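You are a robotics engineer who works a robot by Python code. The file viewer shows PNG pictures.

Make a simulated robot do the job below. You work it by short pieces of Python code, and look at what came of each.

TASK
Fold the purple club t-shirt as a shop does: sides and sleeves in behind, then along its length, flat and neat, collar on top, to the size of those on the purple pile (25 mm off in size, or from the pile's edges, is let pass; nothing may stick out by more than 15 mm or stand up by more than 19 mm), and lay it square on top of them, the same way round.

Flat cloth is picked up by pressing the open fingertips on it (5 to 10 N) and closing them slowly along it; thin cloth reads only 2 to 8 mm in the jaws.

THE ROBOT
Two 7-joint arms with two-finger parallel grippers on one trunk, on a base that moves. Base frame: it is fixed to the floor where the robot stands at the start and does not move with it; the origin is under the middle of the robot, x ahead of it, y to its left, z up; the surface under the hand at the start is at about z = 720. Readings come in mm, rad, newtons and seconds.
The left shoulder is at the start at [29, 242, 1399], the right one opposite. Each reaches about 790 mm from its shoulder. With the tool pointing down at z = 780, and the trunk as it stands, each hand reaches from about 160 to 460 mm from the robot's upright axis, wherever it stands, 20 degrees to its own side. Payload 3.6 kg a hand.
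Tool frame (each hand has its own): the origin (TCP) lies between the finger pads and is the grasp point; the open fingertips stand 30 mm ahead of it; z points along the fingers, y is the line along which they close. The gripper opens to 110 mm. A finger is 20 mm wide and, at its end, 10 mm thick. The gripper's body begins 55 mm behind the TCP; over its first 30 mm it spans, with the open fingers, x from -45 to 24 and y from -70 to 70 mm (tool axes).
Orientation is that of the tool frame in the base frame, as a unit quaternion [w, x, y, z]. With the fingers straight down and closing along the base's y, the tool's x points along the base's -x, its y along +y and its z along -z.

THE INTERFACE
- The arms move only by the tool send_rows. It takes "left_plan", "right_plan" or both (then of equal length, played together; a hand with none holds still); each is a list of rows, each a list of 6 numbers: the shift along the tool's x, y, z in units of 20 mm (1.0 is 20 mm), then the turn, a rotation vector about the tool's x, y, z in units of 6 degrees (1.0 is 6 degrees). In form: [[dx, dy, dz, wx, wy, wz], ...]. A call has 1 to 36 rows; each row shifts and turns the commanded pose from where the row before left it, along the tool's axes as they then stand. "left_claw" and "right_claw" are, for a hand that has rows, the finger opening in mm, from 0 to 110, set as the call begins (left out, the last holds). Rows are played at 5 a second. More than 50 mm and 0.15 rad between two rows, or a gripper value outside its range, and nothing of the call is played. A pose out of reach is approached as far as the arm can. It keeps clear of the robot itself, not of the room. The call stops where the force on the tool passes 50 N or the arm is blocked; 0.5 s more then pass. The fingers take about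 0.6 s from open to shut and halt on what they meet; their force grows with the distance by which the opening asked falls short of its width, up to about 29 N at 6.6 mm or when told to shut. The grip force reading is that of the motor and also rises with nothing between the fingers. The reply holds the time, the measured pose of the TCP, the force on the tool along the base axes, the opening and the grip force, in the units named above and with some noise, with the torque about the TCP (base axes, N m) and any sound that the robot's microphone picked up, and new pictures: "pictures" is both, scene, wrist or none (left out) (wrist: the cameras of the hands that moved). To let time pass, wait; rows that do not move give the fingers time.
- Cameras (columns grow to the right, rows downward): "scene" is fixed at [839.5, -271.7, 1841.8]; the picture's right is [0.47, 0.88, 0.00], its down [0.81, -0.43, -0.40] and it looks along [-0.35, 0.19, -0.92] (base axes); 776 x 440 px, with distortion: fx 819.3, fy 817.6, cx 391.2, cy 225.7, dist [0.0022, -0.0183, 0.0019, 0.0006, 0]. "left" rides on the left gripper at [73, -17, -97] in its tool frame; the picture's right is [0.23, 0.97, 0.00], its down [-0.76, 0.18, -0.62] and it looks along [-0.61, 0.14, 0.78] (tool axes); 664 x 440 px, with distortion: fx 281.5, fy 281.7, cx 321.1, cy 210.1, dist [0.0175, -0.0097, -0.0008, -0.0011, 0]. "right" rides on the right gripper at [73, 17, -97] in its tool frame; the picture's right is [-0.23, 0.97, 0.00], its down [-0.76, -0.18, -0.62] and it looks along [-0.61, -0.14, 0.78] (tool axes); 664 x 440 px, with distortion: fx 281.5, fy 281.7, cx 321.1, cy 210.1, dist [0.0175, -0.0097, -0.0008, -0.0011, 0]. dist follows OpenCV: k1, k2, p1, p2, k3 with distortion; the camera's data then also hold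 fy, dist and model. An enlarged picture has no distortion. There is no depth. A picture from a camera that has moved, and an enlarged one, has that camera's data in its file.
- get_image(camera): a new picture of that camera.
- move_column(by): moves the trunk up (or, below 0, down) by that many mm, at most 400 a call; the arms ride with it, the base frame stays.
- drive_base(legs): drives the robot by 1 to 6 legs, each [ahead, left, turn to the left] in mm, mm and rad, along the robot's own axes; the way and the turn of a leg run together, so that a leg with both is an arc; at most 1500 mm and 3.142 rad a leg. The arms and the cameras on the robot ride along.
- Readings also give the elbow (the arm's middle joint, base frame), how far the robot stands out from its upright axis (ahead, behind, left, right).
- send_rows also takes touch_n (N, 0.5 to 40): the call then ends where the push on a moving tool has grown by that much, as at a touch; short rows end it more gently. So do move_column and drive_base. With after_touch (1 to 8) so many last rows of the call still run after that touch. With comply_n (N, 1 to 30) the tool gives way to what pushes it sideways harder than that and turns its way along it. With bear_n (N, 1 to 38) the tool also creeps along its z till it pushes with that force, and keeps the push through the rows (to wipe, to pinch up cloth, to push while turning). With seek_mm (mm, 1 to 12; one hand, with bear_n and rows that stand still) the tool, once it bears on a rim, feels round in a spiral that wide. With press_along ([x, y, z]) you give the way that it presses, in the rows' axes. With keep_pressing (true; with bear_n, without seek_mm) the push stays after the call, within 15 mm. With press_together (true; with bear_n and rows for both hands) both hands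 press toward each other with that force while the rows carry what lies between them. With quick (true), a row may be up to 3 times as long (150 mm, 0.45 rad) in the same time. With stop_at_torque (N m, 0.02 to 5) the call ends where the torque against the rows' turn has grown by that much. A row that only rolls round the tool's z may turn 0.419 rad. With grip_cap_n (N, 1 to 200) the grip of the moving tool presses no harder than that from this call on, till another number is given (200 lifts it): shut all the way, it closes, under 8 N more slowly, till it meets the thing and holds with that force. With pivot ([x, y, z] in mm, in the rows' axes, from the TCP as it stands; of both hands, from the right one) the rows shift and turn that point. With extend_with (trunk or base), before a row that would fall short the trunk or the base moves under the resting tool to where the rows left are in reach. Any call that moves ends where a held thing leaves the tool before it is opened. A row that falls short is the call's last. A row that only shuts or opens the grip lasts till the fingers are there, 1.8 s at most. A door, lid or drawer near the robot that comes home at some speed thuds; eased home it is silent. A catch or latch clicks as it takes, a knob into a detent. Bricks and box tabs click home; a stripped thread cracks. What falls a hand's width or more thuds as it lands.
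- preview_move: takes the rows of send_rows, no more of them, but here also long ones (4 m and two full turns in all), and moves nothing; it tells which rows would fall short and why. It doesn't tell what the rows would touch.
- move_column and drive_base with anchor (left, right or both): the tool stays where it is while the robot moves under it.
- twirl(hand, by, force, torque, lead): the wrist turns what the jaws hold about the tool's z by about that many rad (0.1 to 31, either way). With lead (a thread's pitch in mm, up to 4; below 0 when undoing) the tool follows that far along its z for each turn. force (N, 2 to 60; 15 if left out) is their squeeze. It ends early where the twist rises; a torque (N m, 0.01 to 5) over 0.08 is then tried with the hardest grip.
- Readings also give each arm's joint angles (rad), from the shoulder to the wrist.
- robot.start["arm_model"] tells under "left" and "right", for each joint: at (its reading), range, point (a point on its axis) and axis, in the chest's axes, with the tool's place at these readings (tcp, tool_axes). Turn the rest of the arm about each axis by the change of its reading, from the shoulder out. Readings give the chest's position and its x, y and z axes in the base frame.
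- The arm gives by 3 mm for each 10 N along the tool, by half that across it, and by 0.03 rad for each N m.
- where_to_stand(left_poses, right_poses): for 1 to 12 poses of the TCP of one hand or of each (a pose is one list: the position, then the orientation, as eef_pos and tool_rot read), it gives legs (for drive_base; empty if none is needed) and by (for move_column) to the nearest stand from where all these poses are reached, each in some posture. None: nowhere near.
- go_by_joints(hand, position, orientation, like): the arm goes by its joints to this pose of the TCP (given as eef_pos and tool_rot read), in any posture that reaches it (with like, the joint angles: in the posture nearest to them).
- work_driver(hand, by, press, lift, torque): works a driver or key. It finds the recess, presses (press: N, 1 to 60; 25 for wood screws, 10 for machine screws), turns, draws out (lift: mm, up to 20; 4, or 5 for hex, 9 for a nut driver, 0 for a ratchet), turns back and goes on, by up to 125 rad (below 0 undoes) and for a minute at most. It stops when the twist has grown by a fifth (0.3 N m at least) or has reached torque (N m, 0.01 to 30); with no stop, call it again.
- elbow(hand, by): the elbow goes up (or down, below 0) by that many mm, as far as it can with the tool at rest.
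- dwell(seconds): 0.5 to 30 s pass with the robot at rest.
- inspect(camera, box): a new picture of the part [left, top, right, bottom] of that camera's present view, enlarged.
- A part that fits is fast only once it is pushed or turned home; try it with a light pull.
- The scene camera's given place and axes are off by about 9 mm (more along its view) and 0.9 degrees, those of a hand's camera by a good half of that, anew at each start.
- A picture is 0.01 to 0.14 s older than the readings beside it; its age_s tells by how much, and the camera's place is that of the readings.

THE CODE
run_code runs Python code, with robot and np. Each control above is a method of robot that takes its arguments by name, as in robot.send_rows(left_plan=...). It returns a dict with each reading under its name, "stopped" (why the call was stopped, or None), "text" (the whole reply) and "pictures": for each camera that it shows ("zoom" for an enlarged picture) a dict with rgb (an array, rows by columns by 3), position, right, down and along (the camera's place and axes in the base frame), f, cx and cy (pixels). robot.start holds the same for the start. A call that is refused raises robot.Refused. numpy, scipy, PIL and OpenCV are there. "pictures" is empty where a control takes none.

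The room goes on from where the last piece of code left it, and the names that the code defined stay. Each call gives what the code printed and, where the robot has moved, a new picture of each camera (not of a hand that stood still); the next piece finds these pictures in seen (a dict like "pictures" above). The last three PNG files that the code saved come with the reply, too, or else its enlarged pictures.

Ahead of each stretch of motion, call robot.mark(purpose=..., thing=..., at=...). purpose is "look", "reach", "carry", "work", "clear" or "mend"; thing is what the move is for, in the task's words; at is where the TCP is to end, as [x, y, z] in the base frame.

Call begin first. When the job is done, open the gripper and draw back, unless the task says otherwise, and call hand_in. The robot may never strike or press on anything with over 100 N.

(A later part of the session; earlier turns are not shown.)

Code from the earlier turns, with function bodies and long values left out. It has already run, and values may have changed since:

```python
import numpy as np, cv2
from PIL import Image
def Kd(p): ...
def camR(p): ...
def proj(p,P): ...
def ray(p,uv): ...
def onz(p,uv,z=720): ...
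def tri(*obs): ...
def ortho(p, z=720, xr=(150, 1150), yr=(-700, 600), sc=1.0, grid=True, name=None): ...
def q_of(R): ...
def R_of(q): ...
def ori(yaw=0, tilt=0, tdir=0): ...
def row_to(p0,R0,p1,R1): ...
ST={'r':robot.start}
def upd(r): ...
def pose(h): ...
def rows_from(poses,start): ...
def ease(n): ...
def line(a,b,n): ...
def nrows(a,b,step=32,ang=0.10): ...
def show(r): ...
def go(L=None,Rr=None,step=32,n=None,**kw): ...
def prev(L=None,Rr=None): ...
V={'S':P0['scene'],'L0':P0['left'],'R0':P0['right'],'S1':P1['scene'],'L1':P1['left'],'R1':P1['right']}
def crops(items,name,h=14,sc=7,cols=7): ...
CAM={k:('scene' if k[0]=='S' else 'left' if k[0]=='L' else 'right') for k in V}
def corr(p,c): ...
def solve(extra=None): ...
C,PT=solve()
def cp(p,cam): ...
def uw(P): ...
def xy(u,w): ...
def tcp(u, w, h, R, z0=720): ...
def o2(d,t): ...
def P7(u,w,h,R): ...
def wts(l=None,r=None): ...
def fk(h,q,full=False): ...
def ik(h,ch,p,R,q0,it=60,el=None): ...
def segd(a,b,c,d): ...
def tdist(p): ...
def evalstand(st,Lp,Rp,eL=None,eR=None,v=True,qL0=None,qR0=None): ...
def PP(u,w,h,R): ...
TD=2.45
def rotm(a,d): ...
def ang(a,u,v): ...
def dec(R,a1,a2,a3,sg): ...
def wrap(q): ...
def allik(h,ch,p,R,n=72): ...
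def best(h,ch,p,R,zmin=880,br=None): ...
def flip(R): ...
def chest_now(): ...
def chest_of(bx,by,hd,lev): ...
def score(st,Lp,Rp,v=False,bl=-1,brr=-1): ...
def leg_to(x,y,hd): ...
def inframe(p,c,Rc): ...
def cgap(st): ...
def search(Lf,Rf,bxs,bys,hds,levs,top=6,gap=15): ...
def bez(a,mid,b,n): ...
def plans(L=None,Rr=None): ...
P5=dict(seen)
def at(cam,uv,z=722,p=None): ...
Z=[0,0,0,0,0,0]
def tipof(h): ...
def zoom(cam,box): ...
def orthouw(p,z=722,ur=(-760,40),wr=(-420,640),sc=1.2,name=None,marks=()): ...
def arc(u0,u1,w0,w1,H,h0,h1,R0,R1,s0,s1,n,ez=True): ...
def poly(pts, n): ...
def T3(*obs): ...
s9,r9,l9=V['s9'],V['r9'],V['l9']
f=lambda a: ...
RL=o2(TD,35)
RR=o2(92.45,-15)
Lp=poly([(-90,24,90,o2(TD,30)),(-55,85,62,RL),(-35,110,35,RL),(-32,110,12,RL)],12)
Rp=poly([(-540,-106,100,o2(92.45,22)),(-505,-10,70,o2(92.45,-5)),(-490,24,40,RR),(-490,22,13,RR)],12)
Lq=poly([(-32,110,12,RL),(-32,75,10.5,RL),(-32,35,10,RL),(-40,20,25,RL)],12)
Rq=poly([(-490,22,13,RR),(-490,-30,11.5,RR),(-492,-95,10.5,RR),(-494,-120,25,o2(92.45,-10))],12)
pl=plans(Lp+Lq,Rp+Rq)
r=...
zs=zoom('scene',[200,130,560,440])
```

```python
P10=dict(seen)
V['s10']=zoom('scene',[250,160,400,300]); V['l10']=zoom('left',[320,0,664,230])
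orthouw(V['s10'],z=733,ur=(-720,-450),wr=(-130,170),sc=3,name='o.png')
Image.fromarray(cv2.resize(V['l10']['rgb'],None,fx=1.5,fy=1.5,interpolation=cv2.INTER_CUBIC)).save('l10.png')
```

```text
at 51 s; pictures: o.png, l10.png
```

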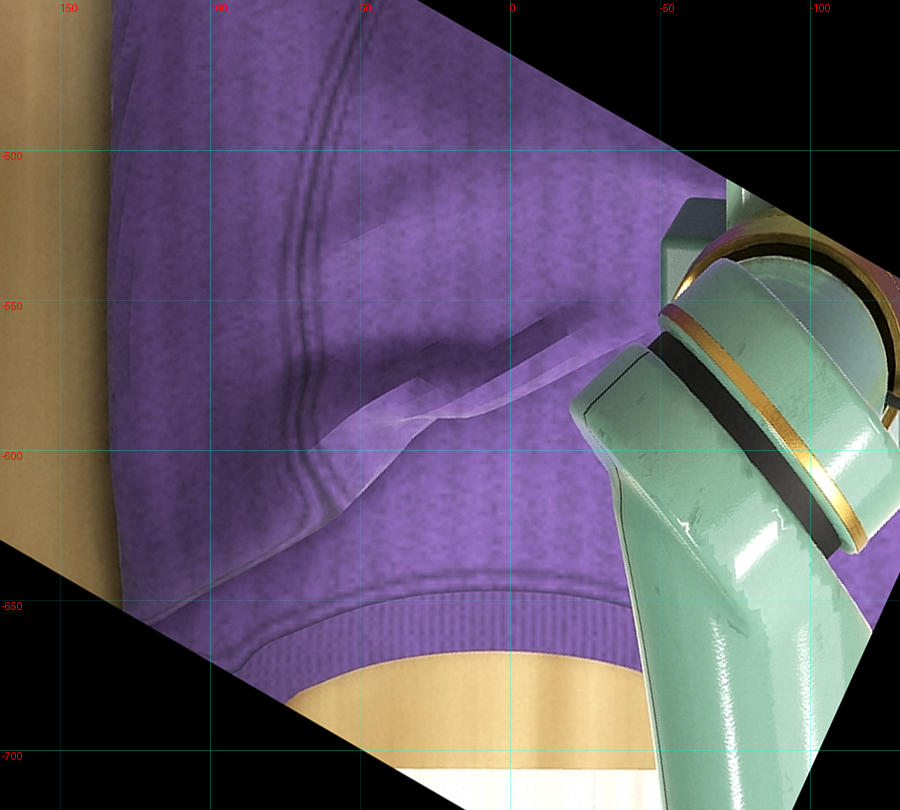

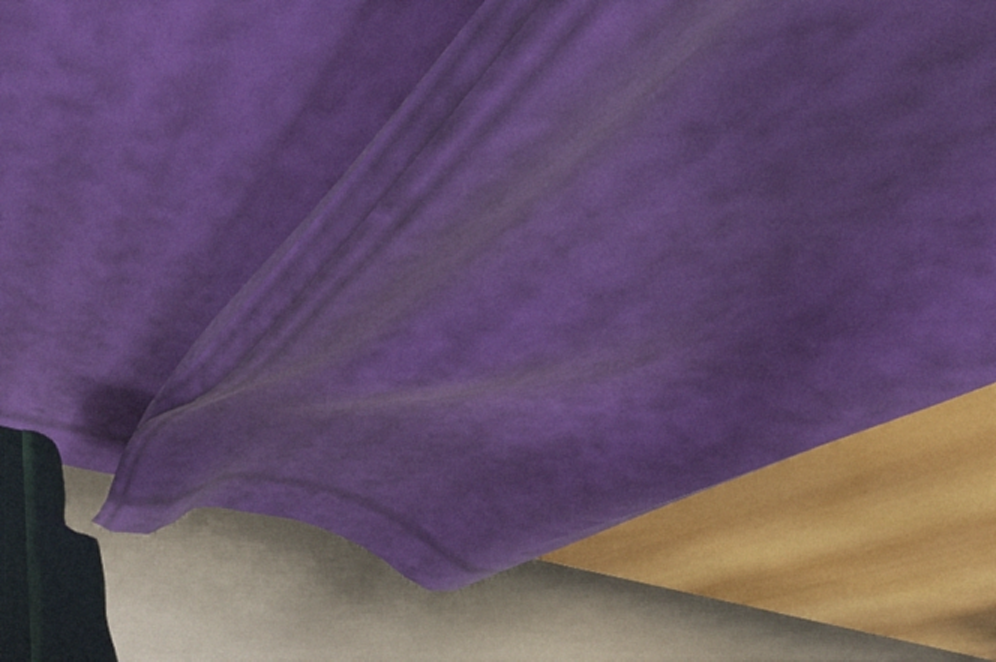

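```python
RR=o2(92.45,0)
Rp=poly([(-494.6,-121,25,o2(92.45,-10)),(-510,-50,48,RR),(-540,38,38,RR),(-545,42,12,RR)],10)+poly([(-545,42,12,RR),(-590,35,11,RR),(-632,24,10,RR),(-645,18,30,RR),(-640,-30,85,RR)],13)
Lp=poly([(-40,20,25,o2(TD,35)),(-60,25,55,o2(TD,35)),(-130,20,95,o2(TD,33))],23)
pl=plans(Lp,Rp); print(robot.preview_move(**pl)['text'])
robot.mark(purpose='mend',thing='curled upper edge of the left sleeve of the purple t-shirt',at=[float(v) for v in Rp[-1][0]])
r=upd(robot.send_rows(**pl,left_claw=44,right_claw=6)); show(r)
zs=zoom('scene',[200,130,560,440])
Image.fromarray(cv2.resize(zs['rgb'],None,fx=2,fy=2,interpolation=cv2.INTER_CUBIC)).save('z.png')
```

```text
every row is in reach
t 56.0 stopped: None
left [ 786.  -157.1  844.6] z [ 0.55  0.03 -0.83] y [-0.04  1.    0.  ] F [0.2, -0.2, 0.0] open 43.5 grip 0.0 elbow [664.9, 122.9, 955.1] q [1.616, 0.38, -1.117, 1.18, 1.4, -2.248, 2.328]
right [ 295.6 -227.6  835.9] z [ 0. -0. -1.] y [-1.   -0.04  0.  ] F [0.2, -0.3, 0.2] open 5.3 grip 0.0 elbow [19.0, -313.1, 1018.2] q [1.861, 0.798, -1.524, 2.11, 2.197, -1.953, -0.572]
base [139.2, 251.9, -0.909] chest [212.2, 163.0, 1031.1] [0.5815, -0.7479, -0.3202] travel [-145.0, 618.0] out [760.0, 300.0, 410.0, 510.0]
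["left joints allow a turn about the tool's z of: [5.236, -0.698]", "right joints allow a turn about the tool's z of: [4.189, -2.967]"]
at 56 s; pictures: scene, right, left, z.png
```

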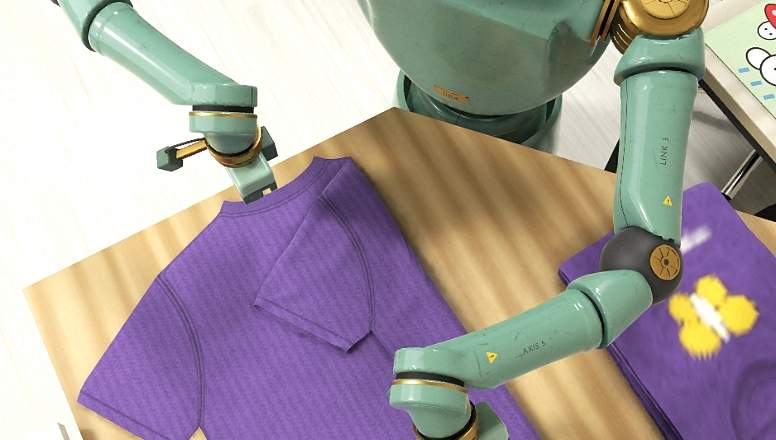

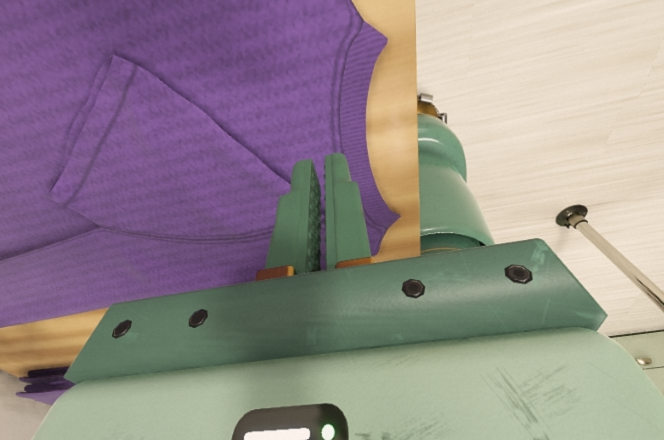

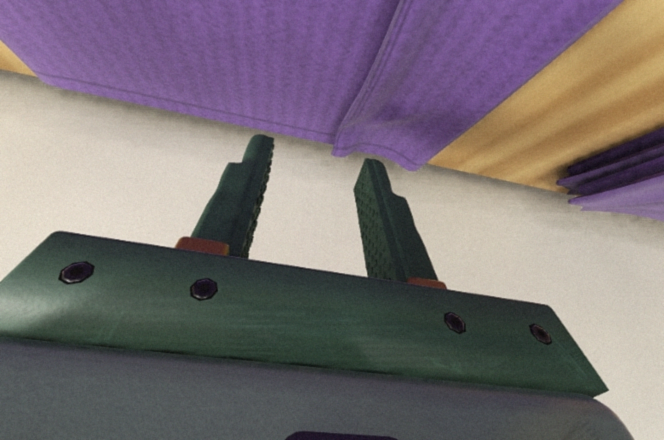

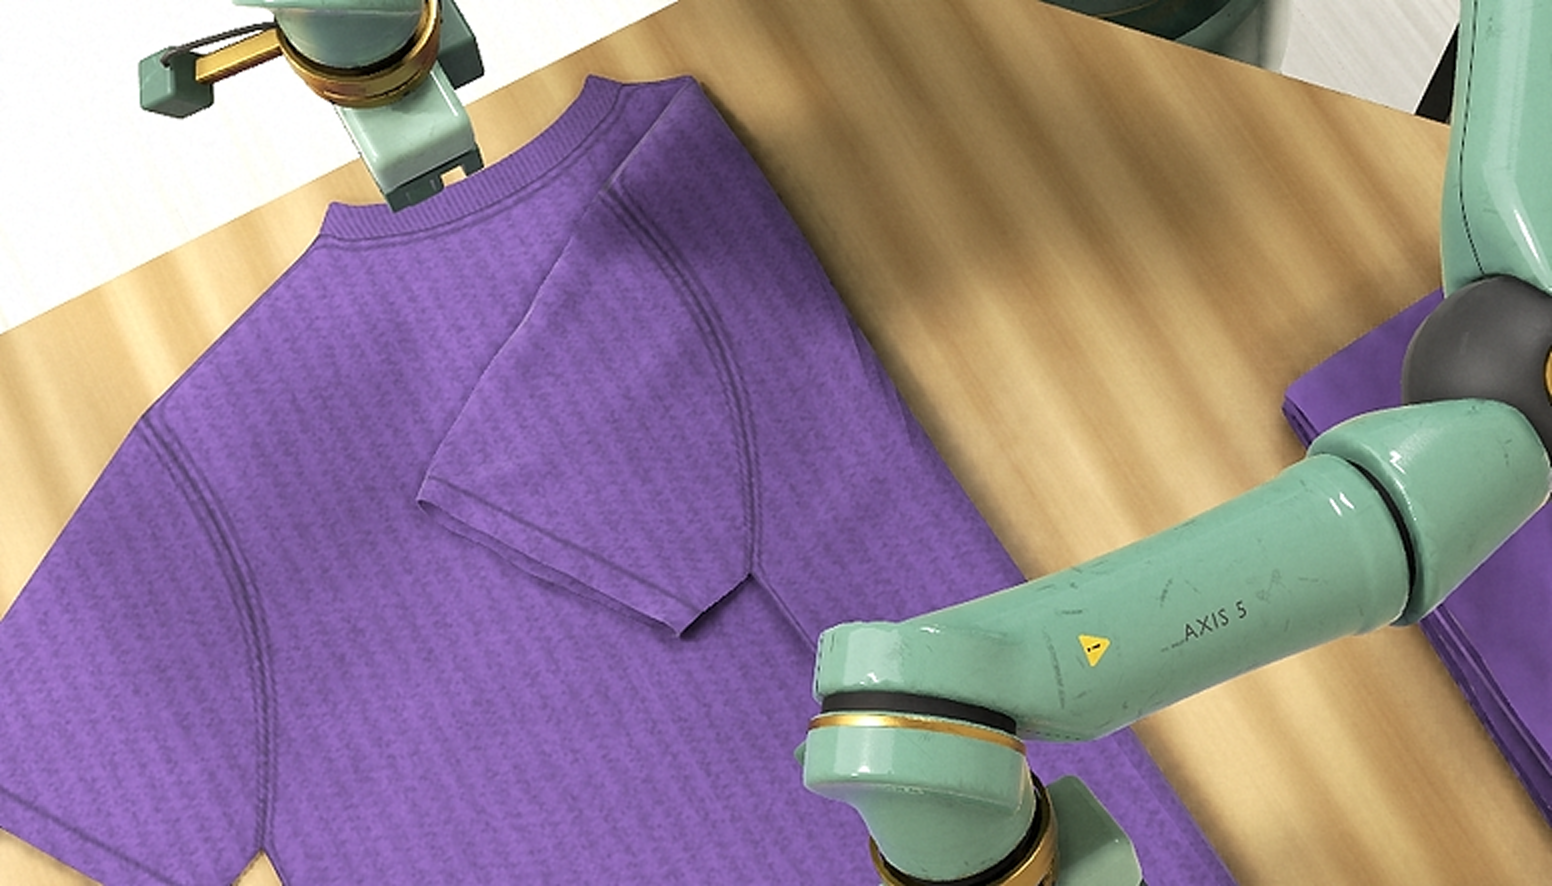

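```python
P11=dict(seen); R11=ST['r']
s=robot.start
it=[]
for h,v in (('left','L0'),('right','R0')):
    p=np.array(s[h+'_eef_pos']);R=R_of(s[h+'_tool_rot'])
    for sy in (-1,1):
        for sx in (1,-1):
            uv=proj(corr(V[v],C[h]),p+R@[10*sx,sy*55,30])[0]; it.append((f'{sx},{sy} {uv.round(0)}',v,uv.round(0)))
crops(it,'c.png',h=16,sc=10,cols=4)
```

```text
at 56 s; pictures: c.png
```

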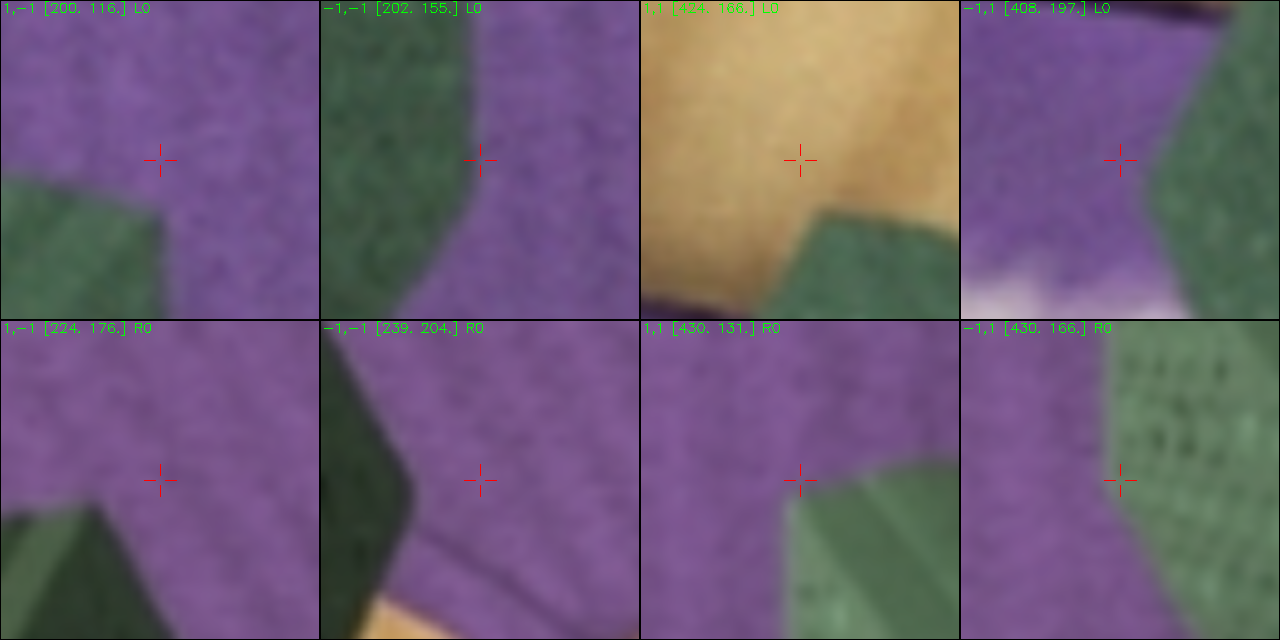

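```python
FO={'left':{(1,-1):(200.3,121.5),(-1,-1):(201.3,159.5),(1,1):(426,171),(-1,1):(410.5,200)},'right':{(1,-1):(217.8,178.2),(-1,-1):(232.5,206),(1,1):(428.8,132.7),(-1,1):(428.7,167.5)}}
def extra(C):
    o=[]
    for h,v in (('left','L0'),('right','R0')):
        p=np.array(robot.start[h+'_eef_pos']);R=R_of(robot.start[h+'_tool_rot'])
        for (sx,sy),uv in FO[h].items(): o+=list((proj(corr(V[v],C[h]),p+R@[10*sx,sy*55,30])[0]-uv)/1.0)
    return o
Cold=dict(C)
V['L5']=P5['left'];V['R5']=P5['right'];CAM['L5']='left';CAM['R5']='right'
Cn,PTn=solve(extra)
for k in PTn: print(k,uw(PTn[k]).round(1),round(PTn[k][2],1))
C.update(Cn)
print('hemL',at('left',(363,74),p=P5['left']),'sleeve tip',at('right',(322,85),p=P5['right']),'sleeve low',at('right',(84,38),p=P5['right']))
print('far edge',at('left',(544,182),720,p=P11['left']),at('left',(10,71),720,p=P11['left']),at('left',(440,167),720,p=P11['left']))
print('hemR',at('left',(44,81),722,p=P11['left']),'side',at('left',(0,33),722,p=P11['left']))
for z in (728,):print('crease',at('left',(430,160),z,p=P11['left']),at('left',(622,0),z,p=P11['left']))
```

```text
cost 14.14363825231894 dz -3.4393457991793372
scene [-0.31  1.09  0.48] [-3.1  5.6  8. ]
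left [ 0.26 -0.9  -0.08] [1.5 1.8 4.9]
right [-0.16 -0.01 -0.22] [-0.3 -1.7 -3.6]
pitL [510.7  61.8 718.3] [[-0.2, -0.0], [-0.2, 0.5], [0.1, -0.2]]
pitR [ 531.9 -437.7  719. ] [[0.2, 0.7], [-0.2, 0.6], [0.1, -1.3]]
slL [390.1 188.  718.4] [[0.2, -0.5], [-0.3, 0.1]]
slL2 [529.7 108.5 718.6] [[-0.2, 0.1], [0.3, 0.1]]
slR [ 424.4 -573.4  719.3] [[-0.0, 0.5], [0.1, -0.8]]
slR2 [ 554.6 -484.1  718.6] [[0.3, -0.1], [-0.3, 0.2]]
tblR [ 236.4 -585.   716.1] [[0.2, -0.4], [-0.2, 0.3]]
shR [ 302.8 -408.6  718.2] [[0.2, -0.5], [-0.2, 0.3]]
hemR [ 945.6 -417.7  718.6] [[0.0, 0.1], [-0.1, -0.1]]
hemL [925.1  78.4 718.5] [[0.1, -0.5], [0.1, 0.6]]
tblFR [ 955.9 -552.   716.5] [[-0.0, -0.0], [0.0, 0.0]]
pFR [888.9 129.5 749.2] [[0.4, -1.1], [0.0, 1.2]]
pcolR [923.6 195.9 734.9] [[0.2, -0.5], [0.0, 0.6]]
pNR [570.7 111.2 747.9] [[-2.3, 0.6], [0.5, 1.0], [2.3, 0.1]]
pbut [691.3 252.5 745.1] [[-0.7, 0.6], [0.7, 0.7], [0.8, -0.4]]
pitL [-412.7  250.6] 718.3
pitR [-412.8 -249.4] 719.0
slL [-527.8  381.8] 718.4
slL2 [-391.7  296.4] 718.6
slR [-526.1 -380.4] 719.3
slR2 [-392.2 -296.7] 718.6
tblR [-714.4 -383.9] 716.1
shR [-640.5 -210.6] 718.2
hemR [   1.3 -247.1] 718.6
hemL [  2.  249.5] 718.5
tblFR [   5.9 -381.7] 716.5
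pFR [-32.  302.1] 749.2
pcolR [  5.6 366.9] 734.9
pNR [-350.6  297.4] 747.9
pbut [-224.1  433.4] 745.1
hemL [[  1.7 249.2]] sleeve tip [[-524.2  379.6]] sleeve low [[-388.7  297.4]]
far edge [[-10.7 302.4]] [[   3.  -248.2]] [[  4.8 179.7]]
hemR [[   4.1 -220.6]] side [[ -47.8 -217.9]]
crease [[-17.  153.6]] [[-187.3  150.8]]
at 56 s; pictures: none, as the robot has not moved
```

```python
C['scene']=Cold['scene']
zl=zoom('left',[0,0,664,260])
a=orthouw(zl,z=721.5,ur=(-260,40),wr=(-420,340),sc=1.5)
b=orthouw(cp(P11['scene'],'scene'),z=724,ur=(-740,-200),wr=(-420,340),sc=1.5)
Image.fromarray(np.vstack([a,b])).save('o.png')
```

```text
at 56 s; pictures: o.png
```

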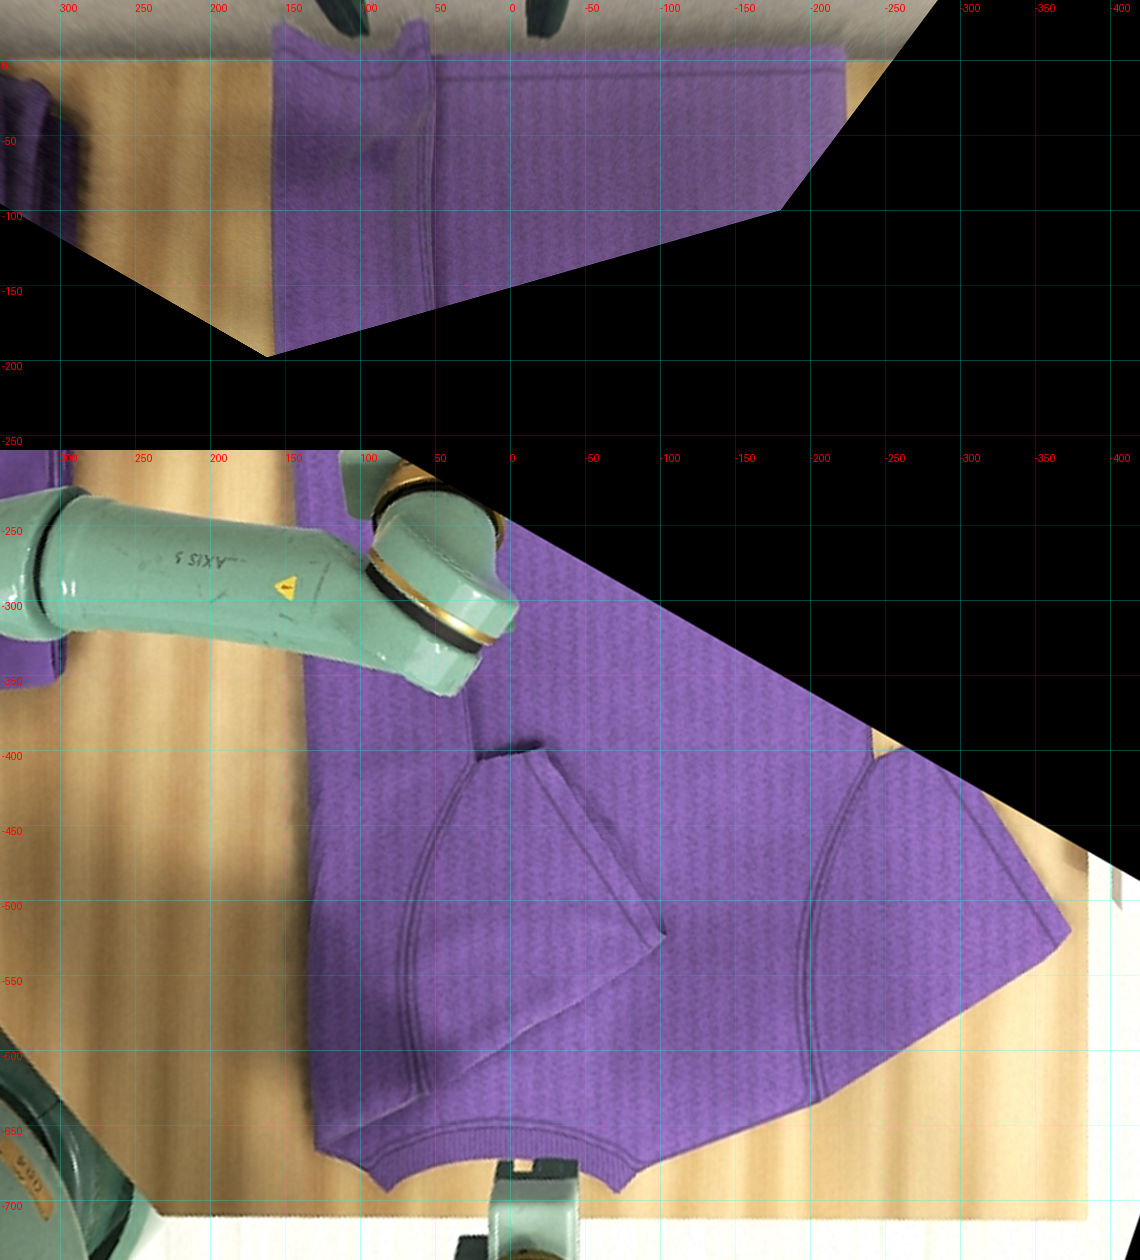

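```python
lev=-368
Lf2={(d,t):[PP(-20,-193,0,o2(d,t)),PP(-20,-137,55,o2(d,t))] for d,t in ((TD,35),(TD,38),(-10,35))}
Rf2={t:[PP(-510,-345,0,o2(92.45,t)),PP(-510,-135,195,o2(92.45,t))] for t in (0,15)}
print('pinch+apex'); res=search(Lf2,Rf2,(25,35,45),(-320,-280,-240,-200,-160),(-30,-35,-40,-45,-50),(lev,),5)
Lf3={(d,t):[PP(-20,-137,55,o2(d,t)),PP(-20,-84,10,o2(d,t)),PP(-30,-20,10,o2(d,t))] for d,t in ((TD,35),(TD,38),(-10,35))}
Rf3={t:[PP(-510,-135,195,o2(92.45,15)),PP(-510,40,10,o2(92.45,t)),PP(-490,110,10,o2(92.45,35))] for t in (20,)}
print('apex+land+comb'); res=search(Lf3,Rf3,(25,35,45),(-160,-120,-80,-40,0,40),(-30,-35,-40,-45,-50),(lev,),5)
print('all'); res=search({k:Lf2[k][:1]+Lf3[k] for k in Lf2},{0:Rf2[0][:1]+Rf3[20]},(25,35,45),(-200,-160,-140,-120,-100,-80),(-30,-35,-40,-45,-50),(lev,),5)
```

```text
pinch+apex
(1.04, (45, -280, -30, -368), (-10, 35), 15, 15)
(1.02, (45, -280, -30, -368), (2.45, 38), 15, 15)
(0.94, (35, -200, -40, -368), (-10, 35), 15, 24)
(0.9, (35, -240, -35, -368), (-10, 35), 15, 25)
(0.84, (35, -160, -45, -368), (-10, 35), 15, 23)
apex+land+comb
(0.32, (35, -120, -35, -368), (-10, 35), 20, 20)
(0.3, (35, -80, -40, -368), (-10, 35), 20, 20)
(0.28, (35, -160, -30, -368), (-10, 35), 20, 21)
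(0.21, (35, -40, -45, -368), (-10, 35), 20, 19)
(0.0, (35, -160, -35, -368), (2.45, 35), 20, 22)
all
(-9, (25, -200, -40, -368), (2.45, 35), 0, 34)
(-9, (25, -200, -40, -368), (2.45, 38), 0, 34)
(-9, (25, -200, -40, -368), (-10, 35), 0, 34)
(-9, (25, -200, -45, -368), (2.45, 35), 0, 34)
(-9, (25, -200, -45, -368), (2.45, 38), 0, 34)
at 56 s; pictures: none, as the robot has not moved
```

```python
for st in ((35,-120,-35,lev),(35,-200,-35,lev),(35,-60,-40,lev)):
    print(st,cgap(st)); score(st,Lf2[(TD,38)][:1]+Lf3[(TD,38)],Rf2[15][:1]+Rf3[20][:1]+[PP(-510,40,10,o2(92.45,30)),PP(-490,110,10,o2(92.45,40))],True)
```

```text
(35, -120, -35, -368) 20.385587831677128
  none True False
  L ext 599 [ 1.8  0.2 -1.9  0.4  1.6 -1.1  1.4] [ 561. -135. 1000.] | R ext 441 [ 1.9  0.1 -1.2  1.7  2.5 -2.1  0.1] [ 249. -588. 1036.] | arms 243 trunk 346
  L ext 578 [ 1.8  0.5 -2.   0.8  1.5 -1.1  1.5] [ 585.  -69. 1000.] | R ext 454 [ 1.6 -0.1 -1.6  1.6  1.9 -1.4 -0.2] [ 277. -510.  924.] | arms 237 trunk 315
  L ext 540 [ 1.8  0.7 -1.9  1.1  1.3 -1.2  1.7] [593.  14. 999.] | R ext 488 [ 1.5 -0.2 -1.6  1.4  1.9 -1.2 -0.3] [ 288. -466.  913.] | arms 246 trunk 312
(35, -200, -35, -368) 23.160730823693854
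  L ext 598 [ 1.8  0.3 -2.1  0.5  1.7 -1.   1.4] [ 565. -202.  979.] | R ext 463 [ 1.8  0.4 -1.8  1.6  2.2 -1.4 -0.7] [ 192. -724. 1004.] | arms 380 trunk 442
  L ext 561 [ 1.8  0.6 -1.7  0.9  1.4 -1.3  1.5] [ 593. -103. 1005.] | R ext 450 [ 2.1 -0.  -1.5  1.7  2.5 -1.7 -0. ] [ 270. -622. 1099.] | arms 254 trunk 317
  L ext 546 [ 1.8  0.7 -1.9  1.1  1.3 -1.1  1.6] [ 593.  -61. 1000.] | R ext 483 [ 1.5 -0.3 -1.6  1.5  1.8 -1.4 -0.1] [ 293. -519.  914.] | arms 211 trunk 286
  none False True
(35, -60, -40, -368) 18.883150927269924
  none True False
  none True False
  L ext 588 [ 1.8  0.4 -2.1  0.6  1.6 -1.   1.5] [582. -71. 998.] | R ext 463 [ 1.6 -0.1 -1.6  1.6  2.  -1.4 -0.3] [ 238. -482.  932.] | arms 244 trunk 333
  L ext 547 [ 1.8  0.7 -1.9  1.1  1.3 -1.2  1.7] [603.  22. 998.] | R ext 492 [ 1.5 -0.2 -1.6  1.4  2.  -1.2 -0.5] [ 254. -440.  920.] | arms 263 trunk 325
at 56 s; pictures: none, as the robot has not moved
```

```python
def legs_via(way):
    bx,by,h=ST['r']['robot x, y, heading']; out=[]; gaps=[]
    lv=ST['r']['chest position'][2]-1399.2
    for x,y,hd in way:
        th=np.radians(hd)-h; Rm=np.array([[np.cos(h),np.sin(h)],[-np.sin(h),np.cos(h)]])
        Vm=lambda t:(np.array([[np.sin(t),-(1-np.cos(t))],[1-np.cos(t),np.sin(t)]])/t if abs(t)>1e-4 else np.eye(2))
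        d=np.linalg.solve(Vm(th),Rm@[x-bx,y-by]); out.append([float(d[0]),float(d[1]),float(th)])
        for u in np.linspace(0.1,1,10):
            p=np.array([bx,by])+Rm.T@(Vm(th*u)@d*u); gaps.append(round(cgap((p[0],p[1],np.degrees(h+th*u),lv))))
        bx,by,h=x,y,np.radians(hd)
    print('chest gaps',gaps); return out
lg=legs_via([(25,110,-48),(33,-260,-35)])
robot.mark(purpose='reach',thing='right hem corner and right sleeve of the purple t-shirt',at=[905,-365,750])
r=upd(robot.drive_base(legs=lg)); show(r)
```

```text
chest gaps [43, 41, 38, 36, 33, 31, 31, 32, 35, 39, 32, 31, 34, 35, 36, 36, 35, 33, 31, 27]
t 62.0 stopped: None
left [ 773.  -463.6  845.2] z [ 0.52  0.19 -0.84] y [-0.34  0.94  0.  ] F [0.3, -0.2, -0.2] open 43.5 grip 0.0 elbow [573.9, -232.0, 954.9] q [1.618, 0.382, -1.115, 1.18, 1.401, -2.248, 2.327]
right [ 325.7 -677.   835.4] z [-0.  0. -1.] y [-0.94 -0.34  0.  ] F [0.1, -0.2, 0.2] open 5.3 grip 0.0 elbow [86.1, -840.9, 1018.2] q [1.859, 0.798, -1.524, 2.108, 2.196, -1.953, -0.572]
base [37.1, -262.0, -0.608] chest [129.6, -329.1, 1031.1] [0.7776, -0.541, -0.3205] travel [-145.0, 618.0] out [760.0, 290.0, 410.0, 500.0]
at 62 s; pictures: scene, right, left
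```

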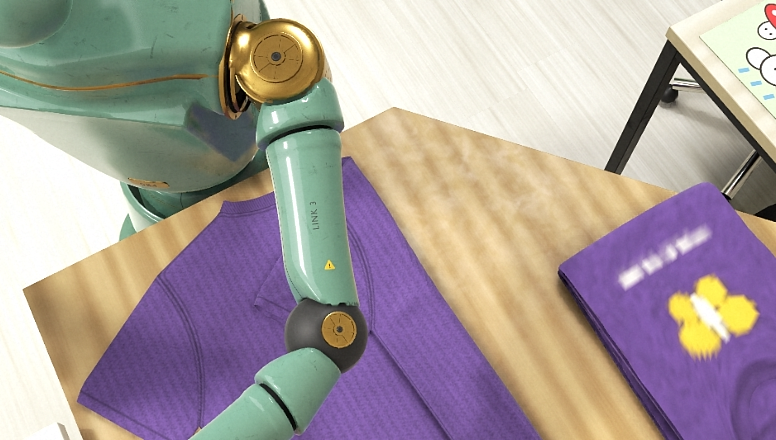

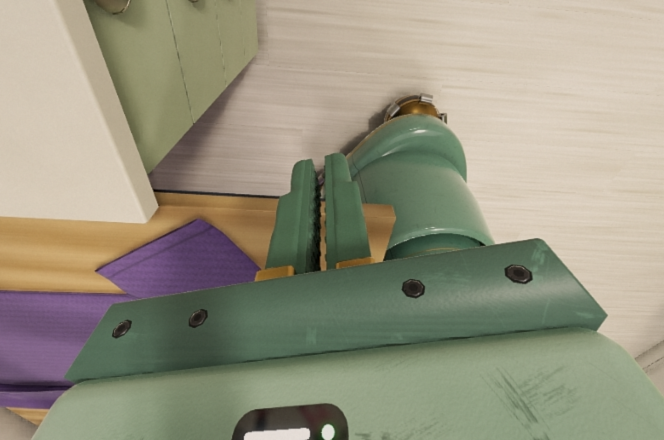

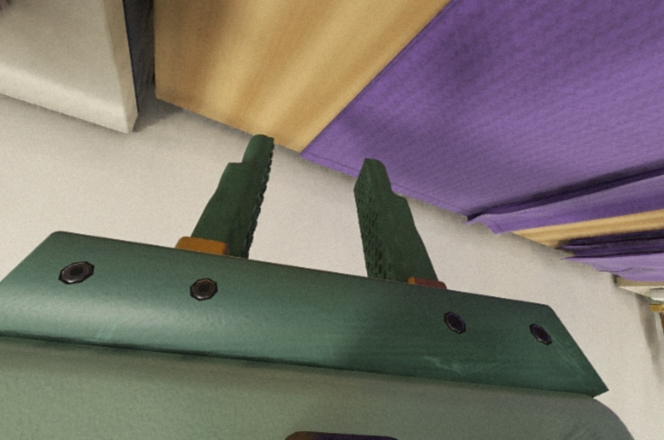

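```python
P12=dict(seen)
print('cab',T3((cp(P12['right'],'right'),(158,205)),(cp(P12['scene'],'scene'),(58,423)),(cp(V['R1'],'right'),(55,17))))
print('cab',T3((cp(P12['right'],'right'),(147,223)),(cp(V['R0'],'right'),(144,203))))
print('hemR',at('left',(301,154),721.5),at('left',(452,0),721.5),'sleeve tip',at('right',(198,217),721.5),at('scene',(77.5,399)))
RL=o2(TD,37); RR=o2(92.45,25)
Lp=poly([(*tipof('left')[:2],tipof('left')[2]-720,pose('left')[1]),(-45,-205,60,RL),(-15,-193,22,RL)],12)
Rp=poly([(*tipof('right')[:2],tipof('right')[2]-720,pose('right')[1]),(-540,-370,85,o2(92.45,18)),(-511,-331,25,RR)],12)
pl=plans(Lp,Rp); print(robot.preview_move(**pl)['text'])
```

```text
cab (array([-494.7, -401.2,  741.4]), [[2.1, 1.6], [1.3, 2.2], [-3.0, -0.8]])
cab (array([-492.5, -395.1,  754.8]), [[5.4, -1.0], [0.5, 2.8]])
hemR [[   2.1 -228.9]] [[-203.5 -234.7]] sleeve tip [[-514.5 -374.2]] [[-522.8 -372.2]]
every row is in reach
at 62 s; pictures: scene
```

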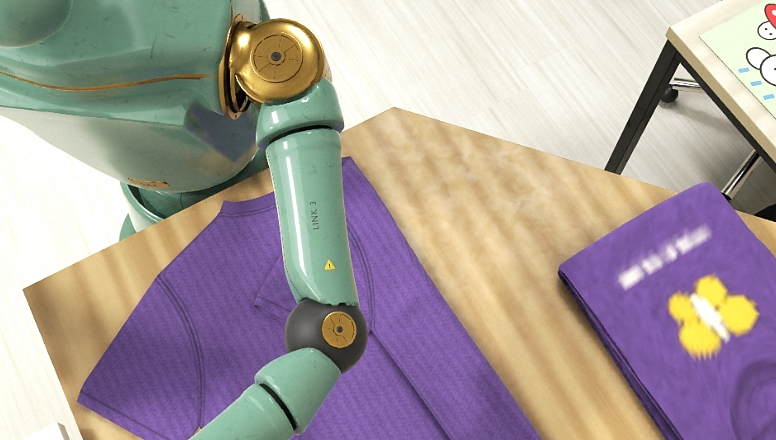

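```python
robot.mark(purpose='reach',thing='right hem corner and right sleeve of the purple t-shirt',at=[float(v) for v in Lp[-1][0]])
r=upd(robot.send_rows(**pl,left_claw=42,right_claw=42)); show(r); print(tipof('left'),tipof('right'))
def fmarks(h,op=None):
    p,R=pose(h); op=(op or ST['r'][h+'_opening'])/2; out=[]
    for s in (-1,1):
        out.append([tuple(uw(p+R@[x,s*y,30])) for x,y in ((10,op),(10,op+10),(-10,op+10),(-10,op),(10,op))])
    return out
a=orthouw(cp(seen['left'],'left'),z=721.5,ur=(-90,30),wr=(-270,-130),sc=4,marks=fmarks('left'))
b=orthouw(cp(seen['right'],'right'),z=721.5,ur=(-570,-450),wr=(-410,-270),sc=4,marks=fmarks('right'))
Image.fromarray(np.hstack([a,b])).save('o.png')
```

```text
t 65.0 stopped: None
left [ 909.1 -364.6  772.5] z [ 0.6   0.03 -0.8 ] y [-0.05  1.   -0.  ] F [0.0, -0.1, -0.1] open 43.5 grip 0.1 elbow [580.8, -173.2, 937.9] q [1.529, 0.56, -1.1, 0.862, 1.028, -1.386, 1.391]
right [ 437.  -535.3  777.1] z [-0.01  0.42 -0.91] y [-1.   -0.04 -0.  ] F [0.4, 0.3, -0.2] open 42.2 grip 0.0 elbow [196.9, -773.0, 947.1] q [1.625, 0.365, -1.463, 1.669, 2.15, -1.609, -0.49]
base [37.0, -261.8, -0.608] chest [129.3, -328.7, 1031.2] [0.7776, -0.5412, -0.3201] travel [-145.0, 618.0] out [820.0, 290.0, 460.0, 380.0]
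["left joints allow a turn about the tool's z of: [4.363, -1.745]", "right joints allow a turn about the tool's z of: [4.189, -3.142]"]
[ -14.8 -192.5  742.5] [-511.7 -330.2  745.7]
at 65 s; pictures: scene, right, left, o.png
```

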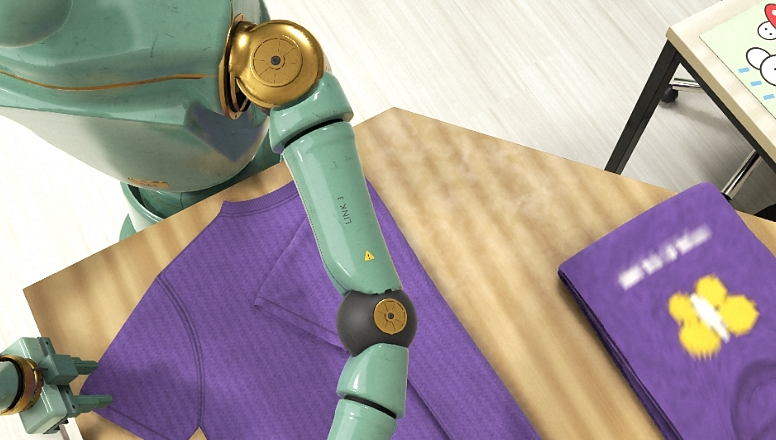

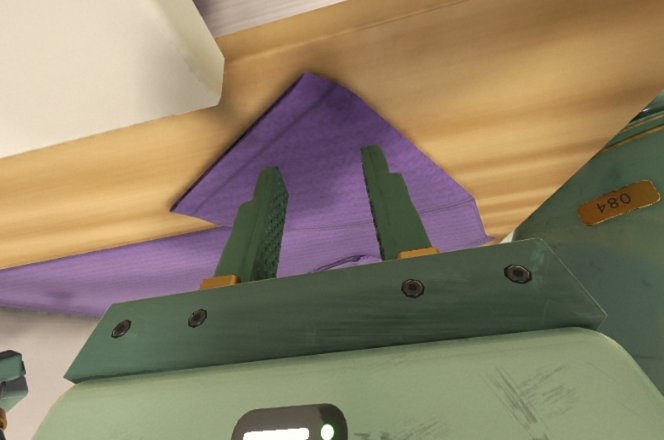

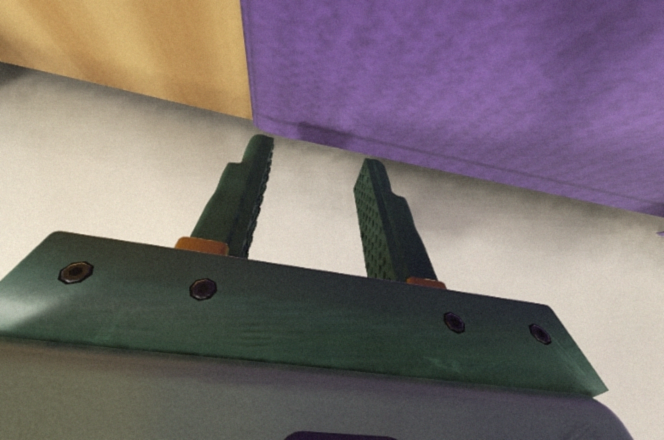

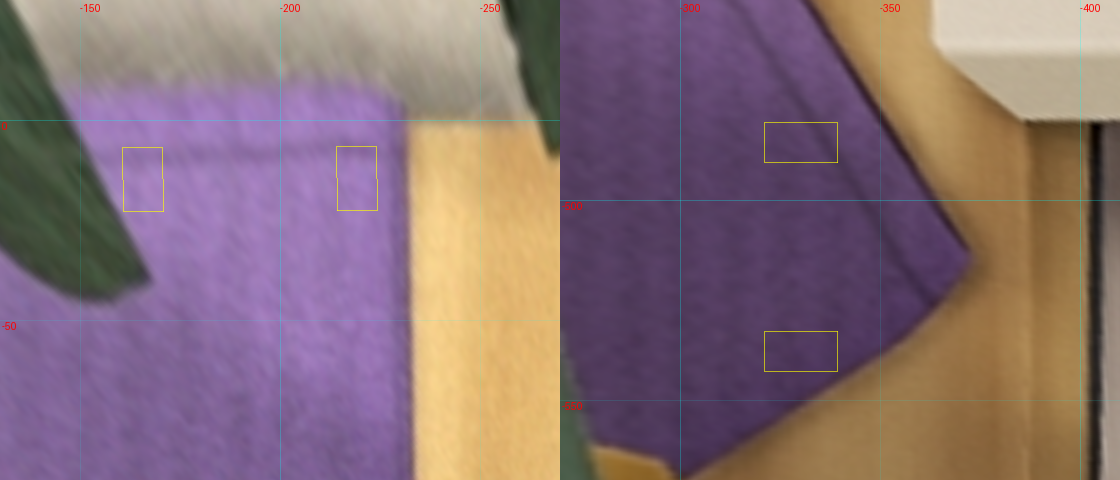

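```python
P13=dict(seen)
print('left crease seen from here',at('left',(660,233),728))
r=go(PP(-14,-200,6,RL),PP(-506,-334,7,RR),n=4)
r=upd(robot.send_rows(left_plan=[Z]*5,right_plan=[Z]*5,bear_n=7,press_along=[0.51,0,0.86])); show(r); print(tipof('left'),tipof('right'))
robot.mark(purpose='work',thing='pinch the right hem corner and right sleeve of the purple t-shirt',at=[float(v) for v in pose('left')[0]])
if min(r['left_wrist_force'][2],r['right_wrist_force'][2])>4:
    r=upd(robot.send_rows(left_plan=[Z]*7,right_plan=[Z]*7,bear_n=7,press_along=[0.51,0,0.86],left_claw=0,right_claw=0,grip_cap_n=25)); show(r); print(tipof('left'),tipof('right'))
orthouw(cp(robot.get_image(camera='scene')['pictures']['scene'],'scene'),z=724,ur=(-740,-100),wr=(-420,340),sc=1.5,name='o.png')
```

```text
left crease seen from here [[21. 96.]]
t 66.2 stopped: None
left [ 910.1 -372.2  755.3] z [ 0.6   0.02 -0.8 ] y [-0.04  1.   -0.  ] F [0.2, -0.1, 0.2] open 43.5 grip 0.0 elbow [577.8, -185.8, 932.9] q [1.52, 0.517, -1.107, 0.787, 0.998, -1.321, 1.356]
right [ 444.1 -539.5  757.1] z [-0.02  0.42 -0.91] y [-1.   -0.04  0.  ] F [0.5, 0.3, -0.2] open 42.2 grip 0.1 elbow [199.1, -768.0, 936.0] q [1.588, 0.347, -1.464, 1.606, 2.131, -1.602, -0.543]
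base [37.0, -261.8, -0.608] chest [129.4, -328.8, 1031.2] [0.7776, -0.5411, -0.3202] travel [-145.0, 618.0] out [820.0, 290.0, 460.0, 380.0]
["left joints allow a turn about the tool's z of: [4.363, -1.745]", "right joints allow a turn about the tool's z of: [4.189, -2.967]"]
t 67.4 stopped: None
left [ 910.2 -372.   750.4] z [ 0.61  0.03 -0.8 ] y [-0.04  1.    0.  ] F [-0.2, 0.4, 7.0] open 40.8 grip 0.4 elbow [577.1, -190.0, 931.1] q [1.513, 0.504, -1.11, 0.761, 0.983, -1.297, 1.347]
right [ 443.5 -539.6  754.5] z [-0.01  0.43 -0.9 ] y [-1.   -0.04 -0.01] F [-0.6, 0.4, 8.0] open 42.2 grip 0.0 elbow [196.8, -768.0, 933.1] q [1.574, 0.351, -1.461, 1.604, 2.117, -1.592, -0.559]
base [37.0, -261.8, -0.608] chest [127.9, -328.1, 1031.7] [0.7782, -0.5413, -0.3185] travel [-145.0, 618.0] out [820.0, 290.0, 450.0, 380.0]
["left joints allow a turn about the tool's z of: [4.363, -1.745]", "right joints allow a turn about the tool's z of: [4.189, -2.618]"]
[ -13.9 -199.9  720.5] [-505.4 -334.5  723.1]
t 70.2 stopped: None
left [ 911.  -372.   750.5] z [ 0.6   0.03 -0.8 ] y [-0.04  1.    0.  ] F [-1.7, 0.9, 8.1] open 3.7 grip 27.8 elbow [576.8, -191.0, 930.9] q [1.517, 0.501, -1.107, 0.752, 0.984, -1.299, 1.342]
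right [ 443.1 -539.8  754.7] z [-0.01  0.43 -0.9 ] y [-1.   -0.04 -0.01] F [2.1, 0.9, 5.7] open 3.4 grip 28.7 elbow [196.8, -768.0, 933.1] q [1.576, 0.353, -1.461, 1.609, 2.112, -1.59, -0.555]
base [37.0, -261.8, -0.608] chest [128.1, -328.2, 1031.5] [0.778, -0.5413, -0.3188] travel [-145.0, 618.0] out [810.0, 290.0, 450.0, 380.0]
["left joints allow a turn about the tool's z of: [4.363, -1.745]", "right joints allow a turn about the tool's z of: [4.189, -2.618]"]
[ -13.1 -200.   720.6] [-505.7 -334.8  723.3]
at 70 s; pictures: scene, right, left, o.png
```

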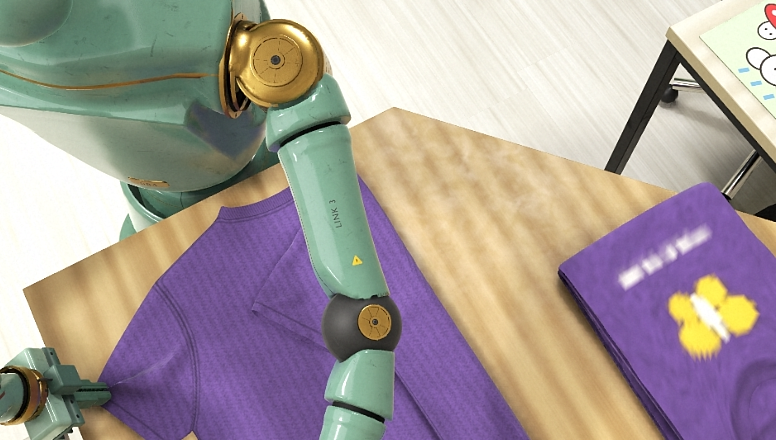

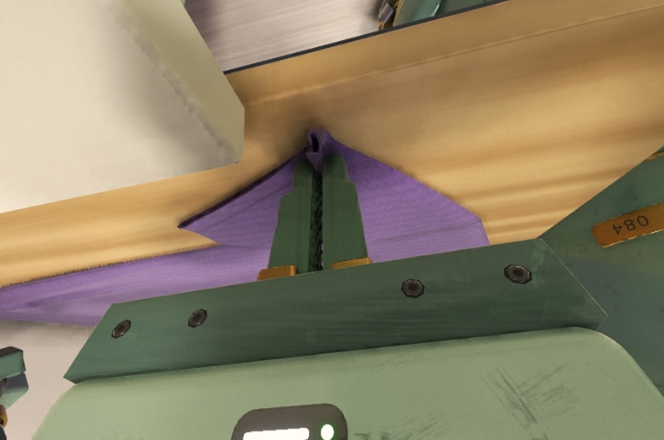

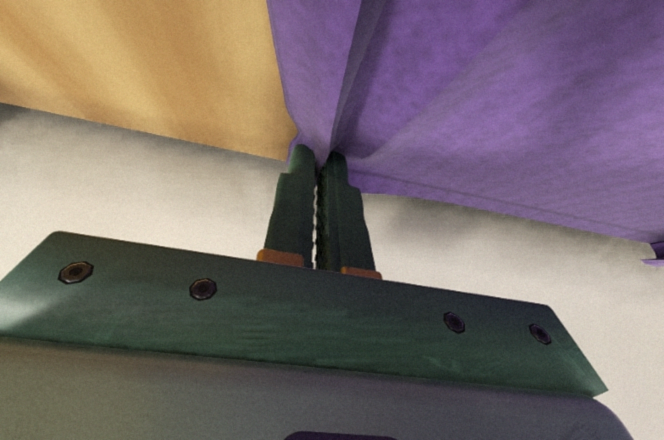

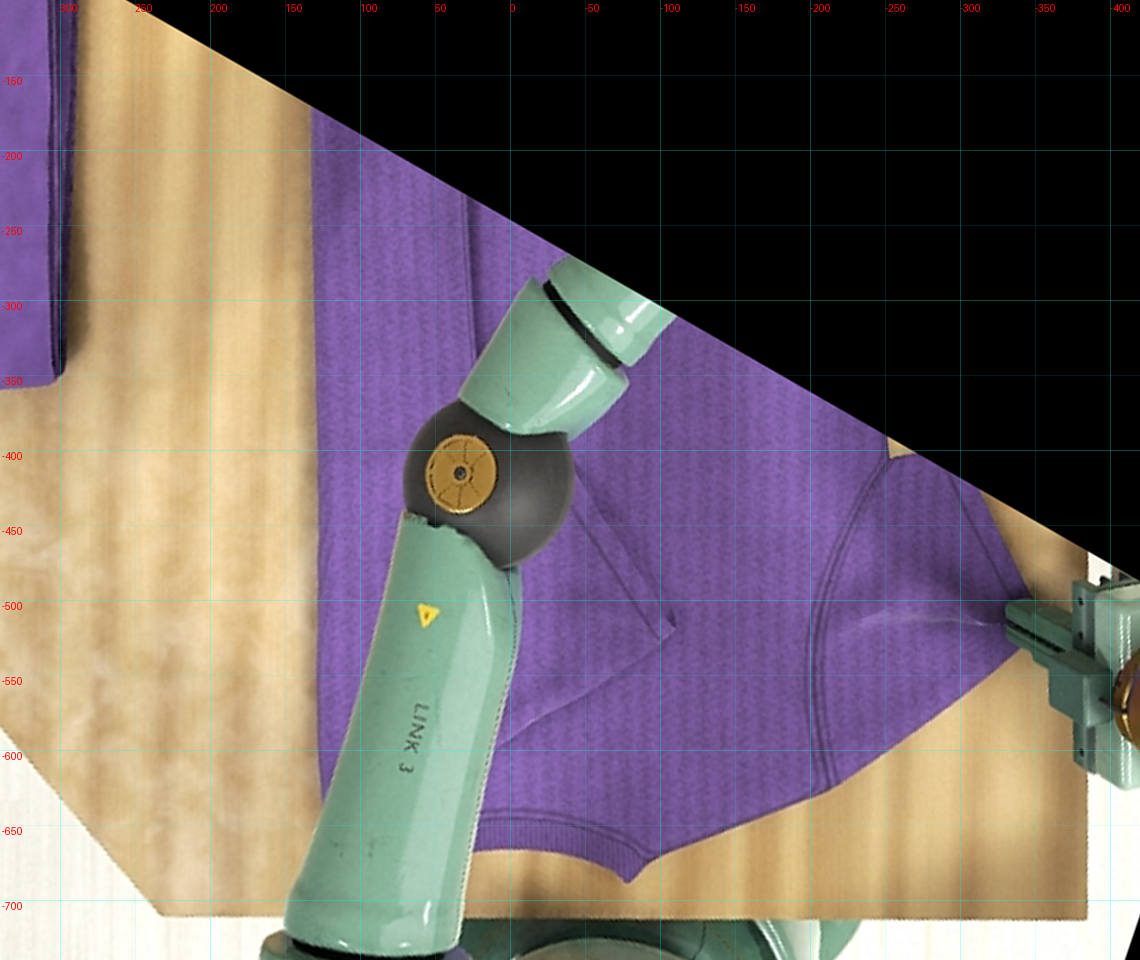

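```python
Lp=poly([(-13,-200,1,RL),(-13.5,-194,14,RL),(-14,-170,36,RL),(-14,-143,50,RL)],14)
Rp=poly([(-506,-335,3,RR),(-506,-325,28,RR),(-508,-245,110,o2(92.45,23)),(-510,-149,172,o2(92.45,20))],14)
pl=plans(Lp,Rp); t=robot.preview_move(**pl)['text']; print(t)
if 'every row' in t:
    robot.mark(purpose='work',thing='fold the right side and sleeve of the purple t-shirt in',at=[float(v) for v in Rp[-1][0]])
    r=upd(robot.send_rows(**pl)); show(r); print(tipof('left'),tipof('right'))
```

```text
every row is in reach
t 73.6 stopped: None
left [ 907.7 -315.1  795.5] z [ 0.6   0.03 -0.8 ] y [-0.04  1.    0.  ] F [0.0, -0.1, -0.2] open 3.5 grip 27.5 elbow [582.9, -121.1, 940.1] q [1.487, 0.724, -1.033, 1.065, 1.091, -1.477, 1.389]
right [ 433.4 -351.2  919.1] z [-0.02  0.34 -0.94] y [-1.   -0.04  0.  ] F [0.6, 0.4, -0.3] open 3.4 grip 29.1 elbow [290.0, -662.9, 1065.0] q [2.014, -0.098, -1.449, 1.635, 2.349, -1.634, 0.009]
base [37.0, -261.8, -0.608] chest [129.4, -328.6, 1031.1] [0.7775, -0.5412, -0.3202] travel [-145.0, 618.0] out [770.0, 290.0, 500.0, 300.0]
["left joints allow a turn about the tool's z of: [4.363, -1.745]", "right joints allow a turn about the tool's z of: [3.491, -3.665]"]
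[ -14.1 -143.   765.5] [-507.6 -148.5  887.5]
at 74 s; pictures: scene, right, left
```

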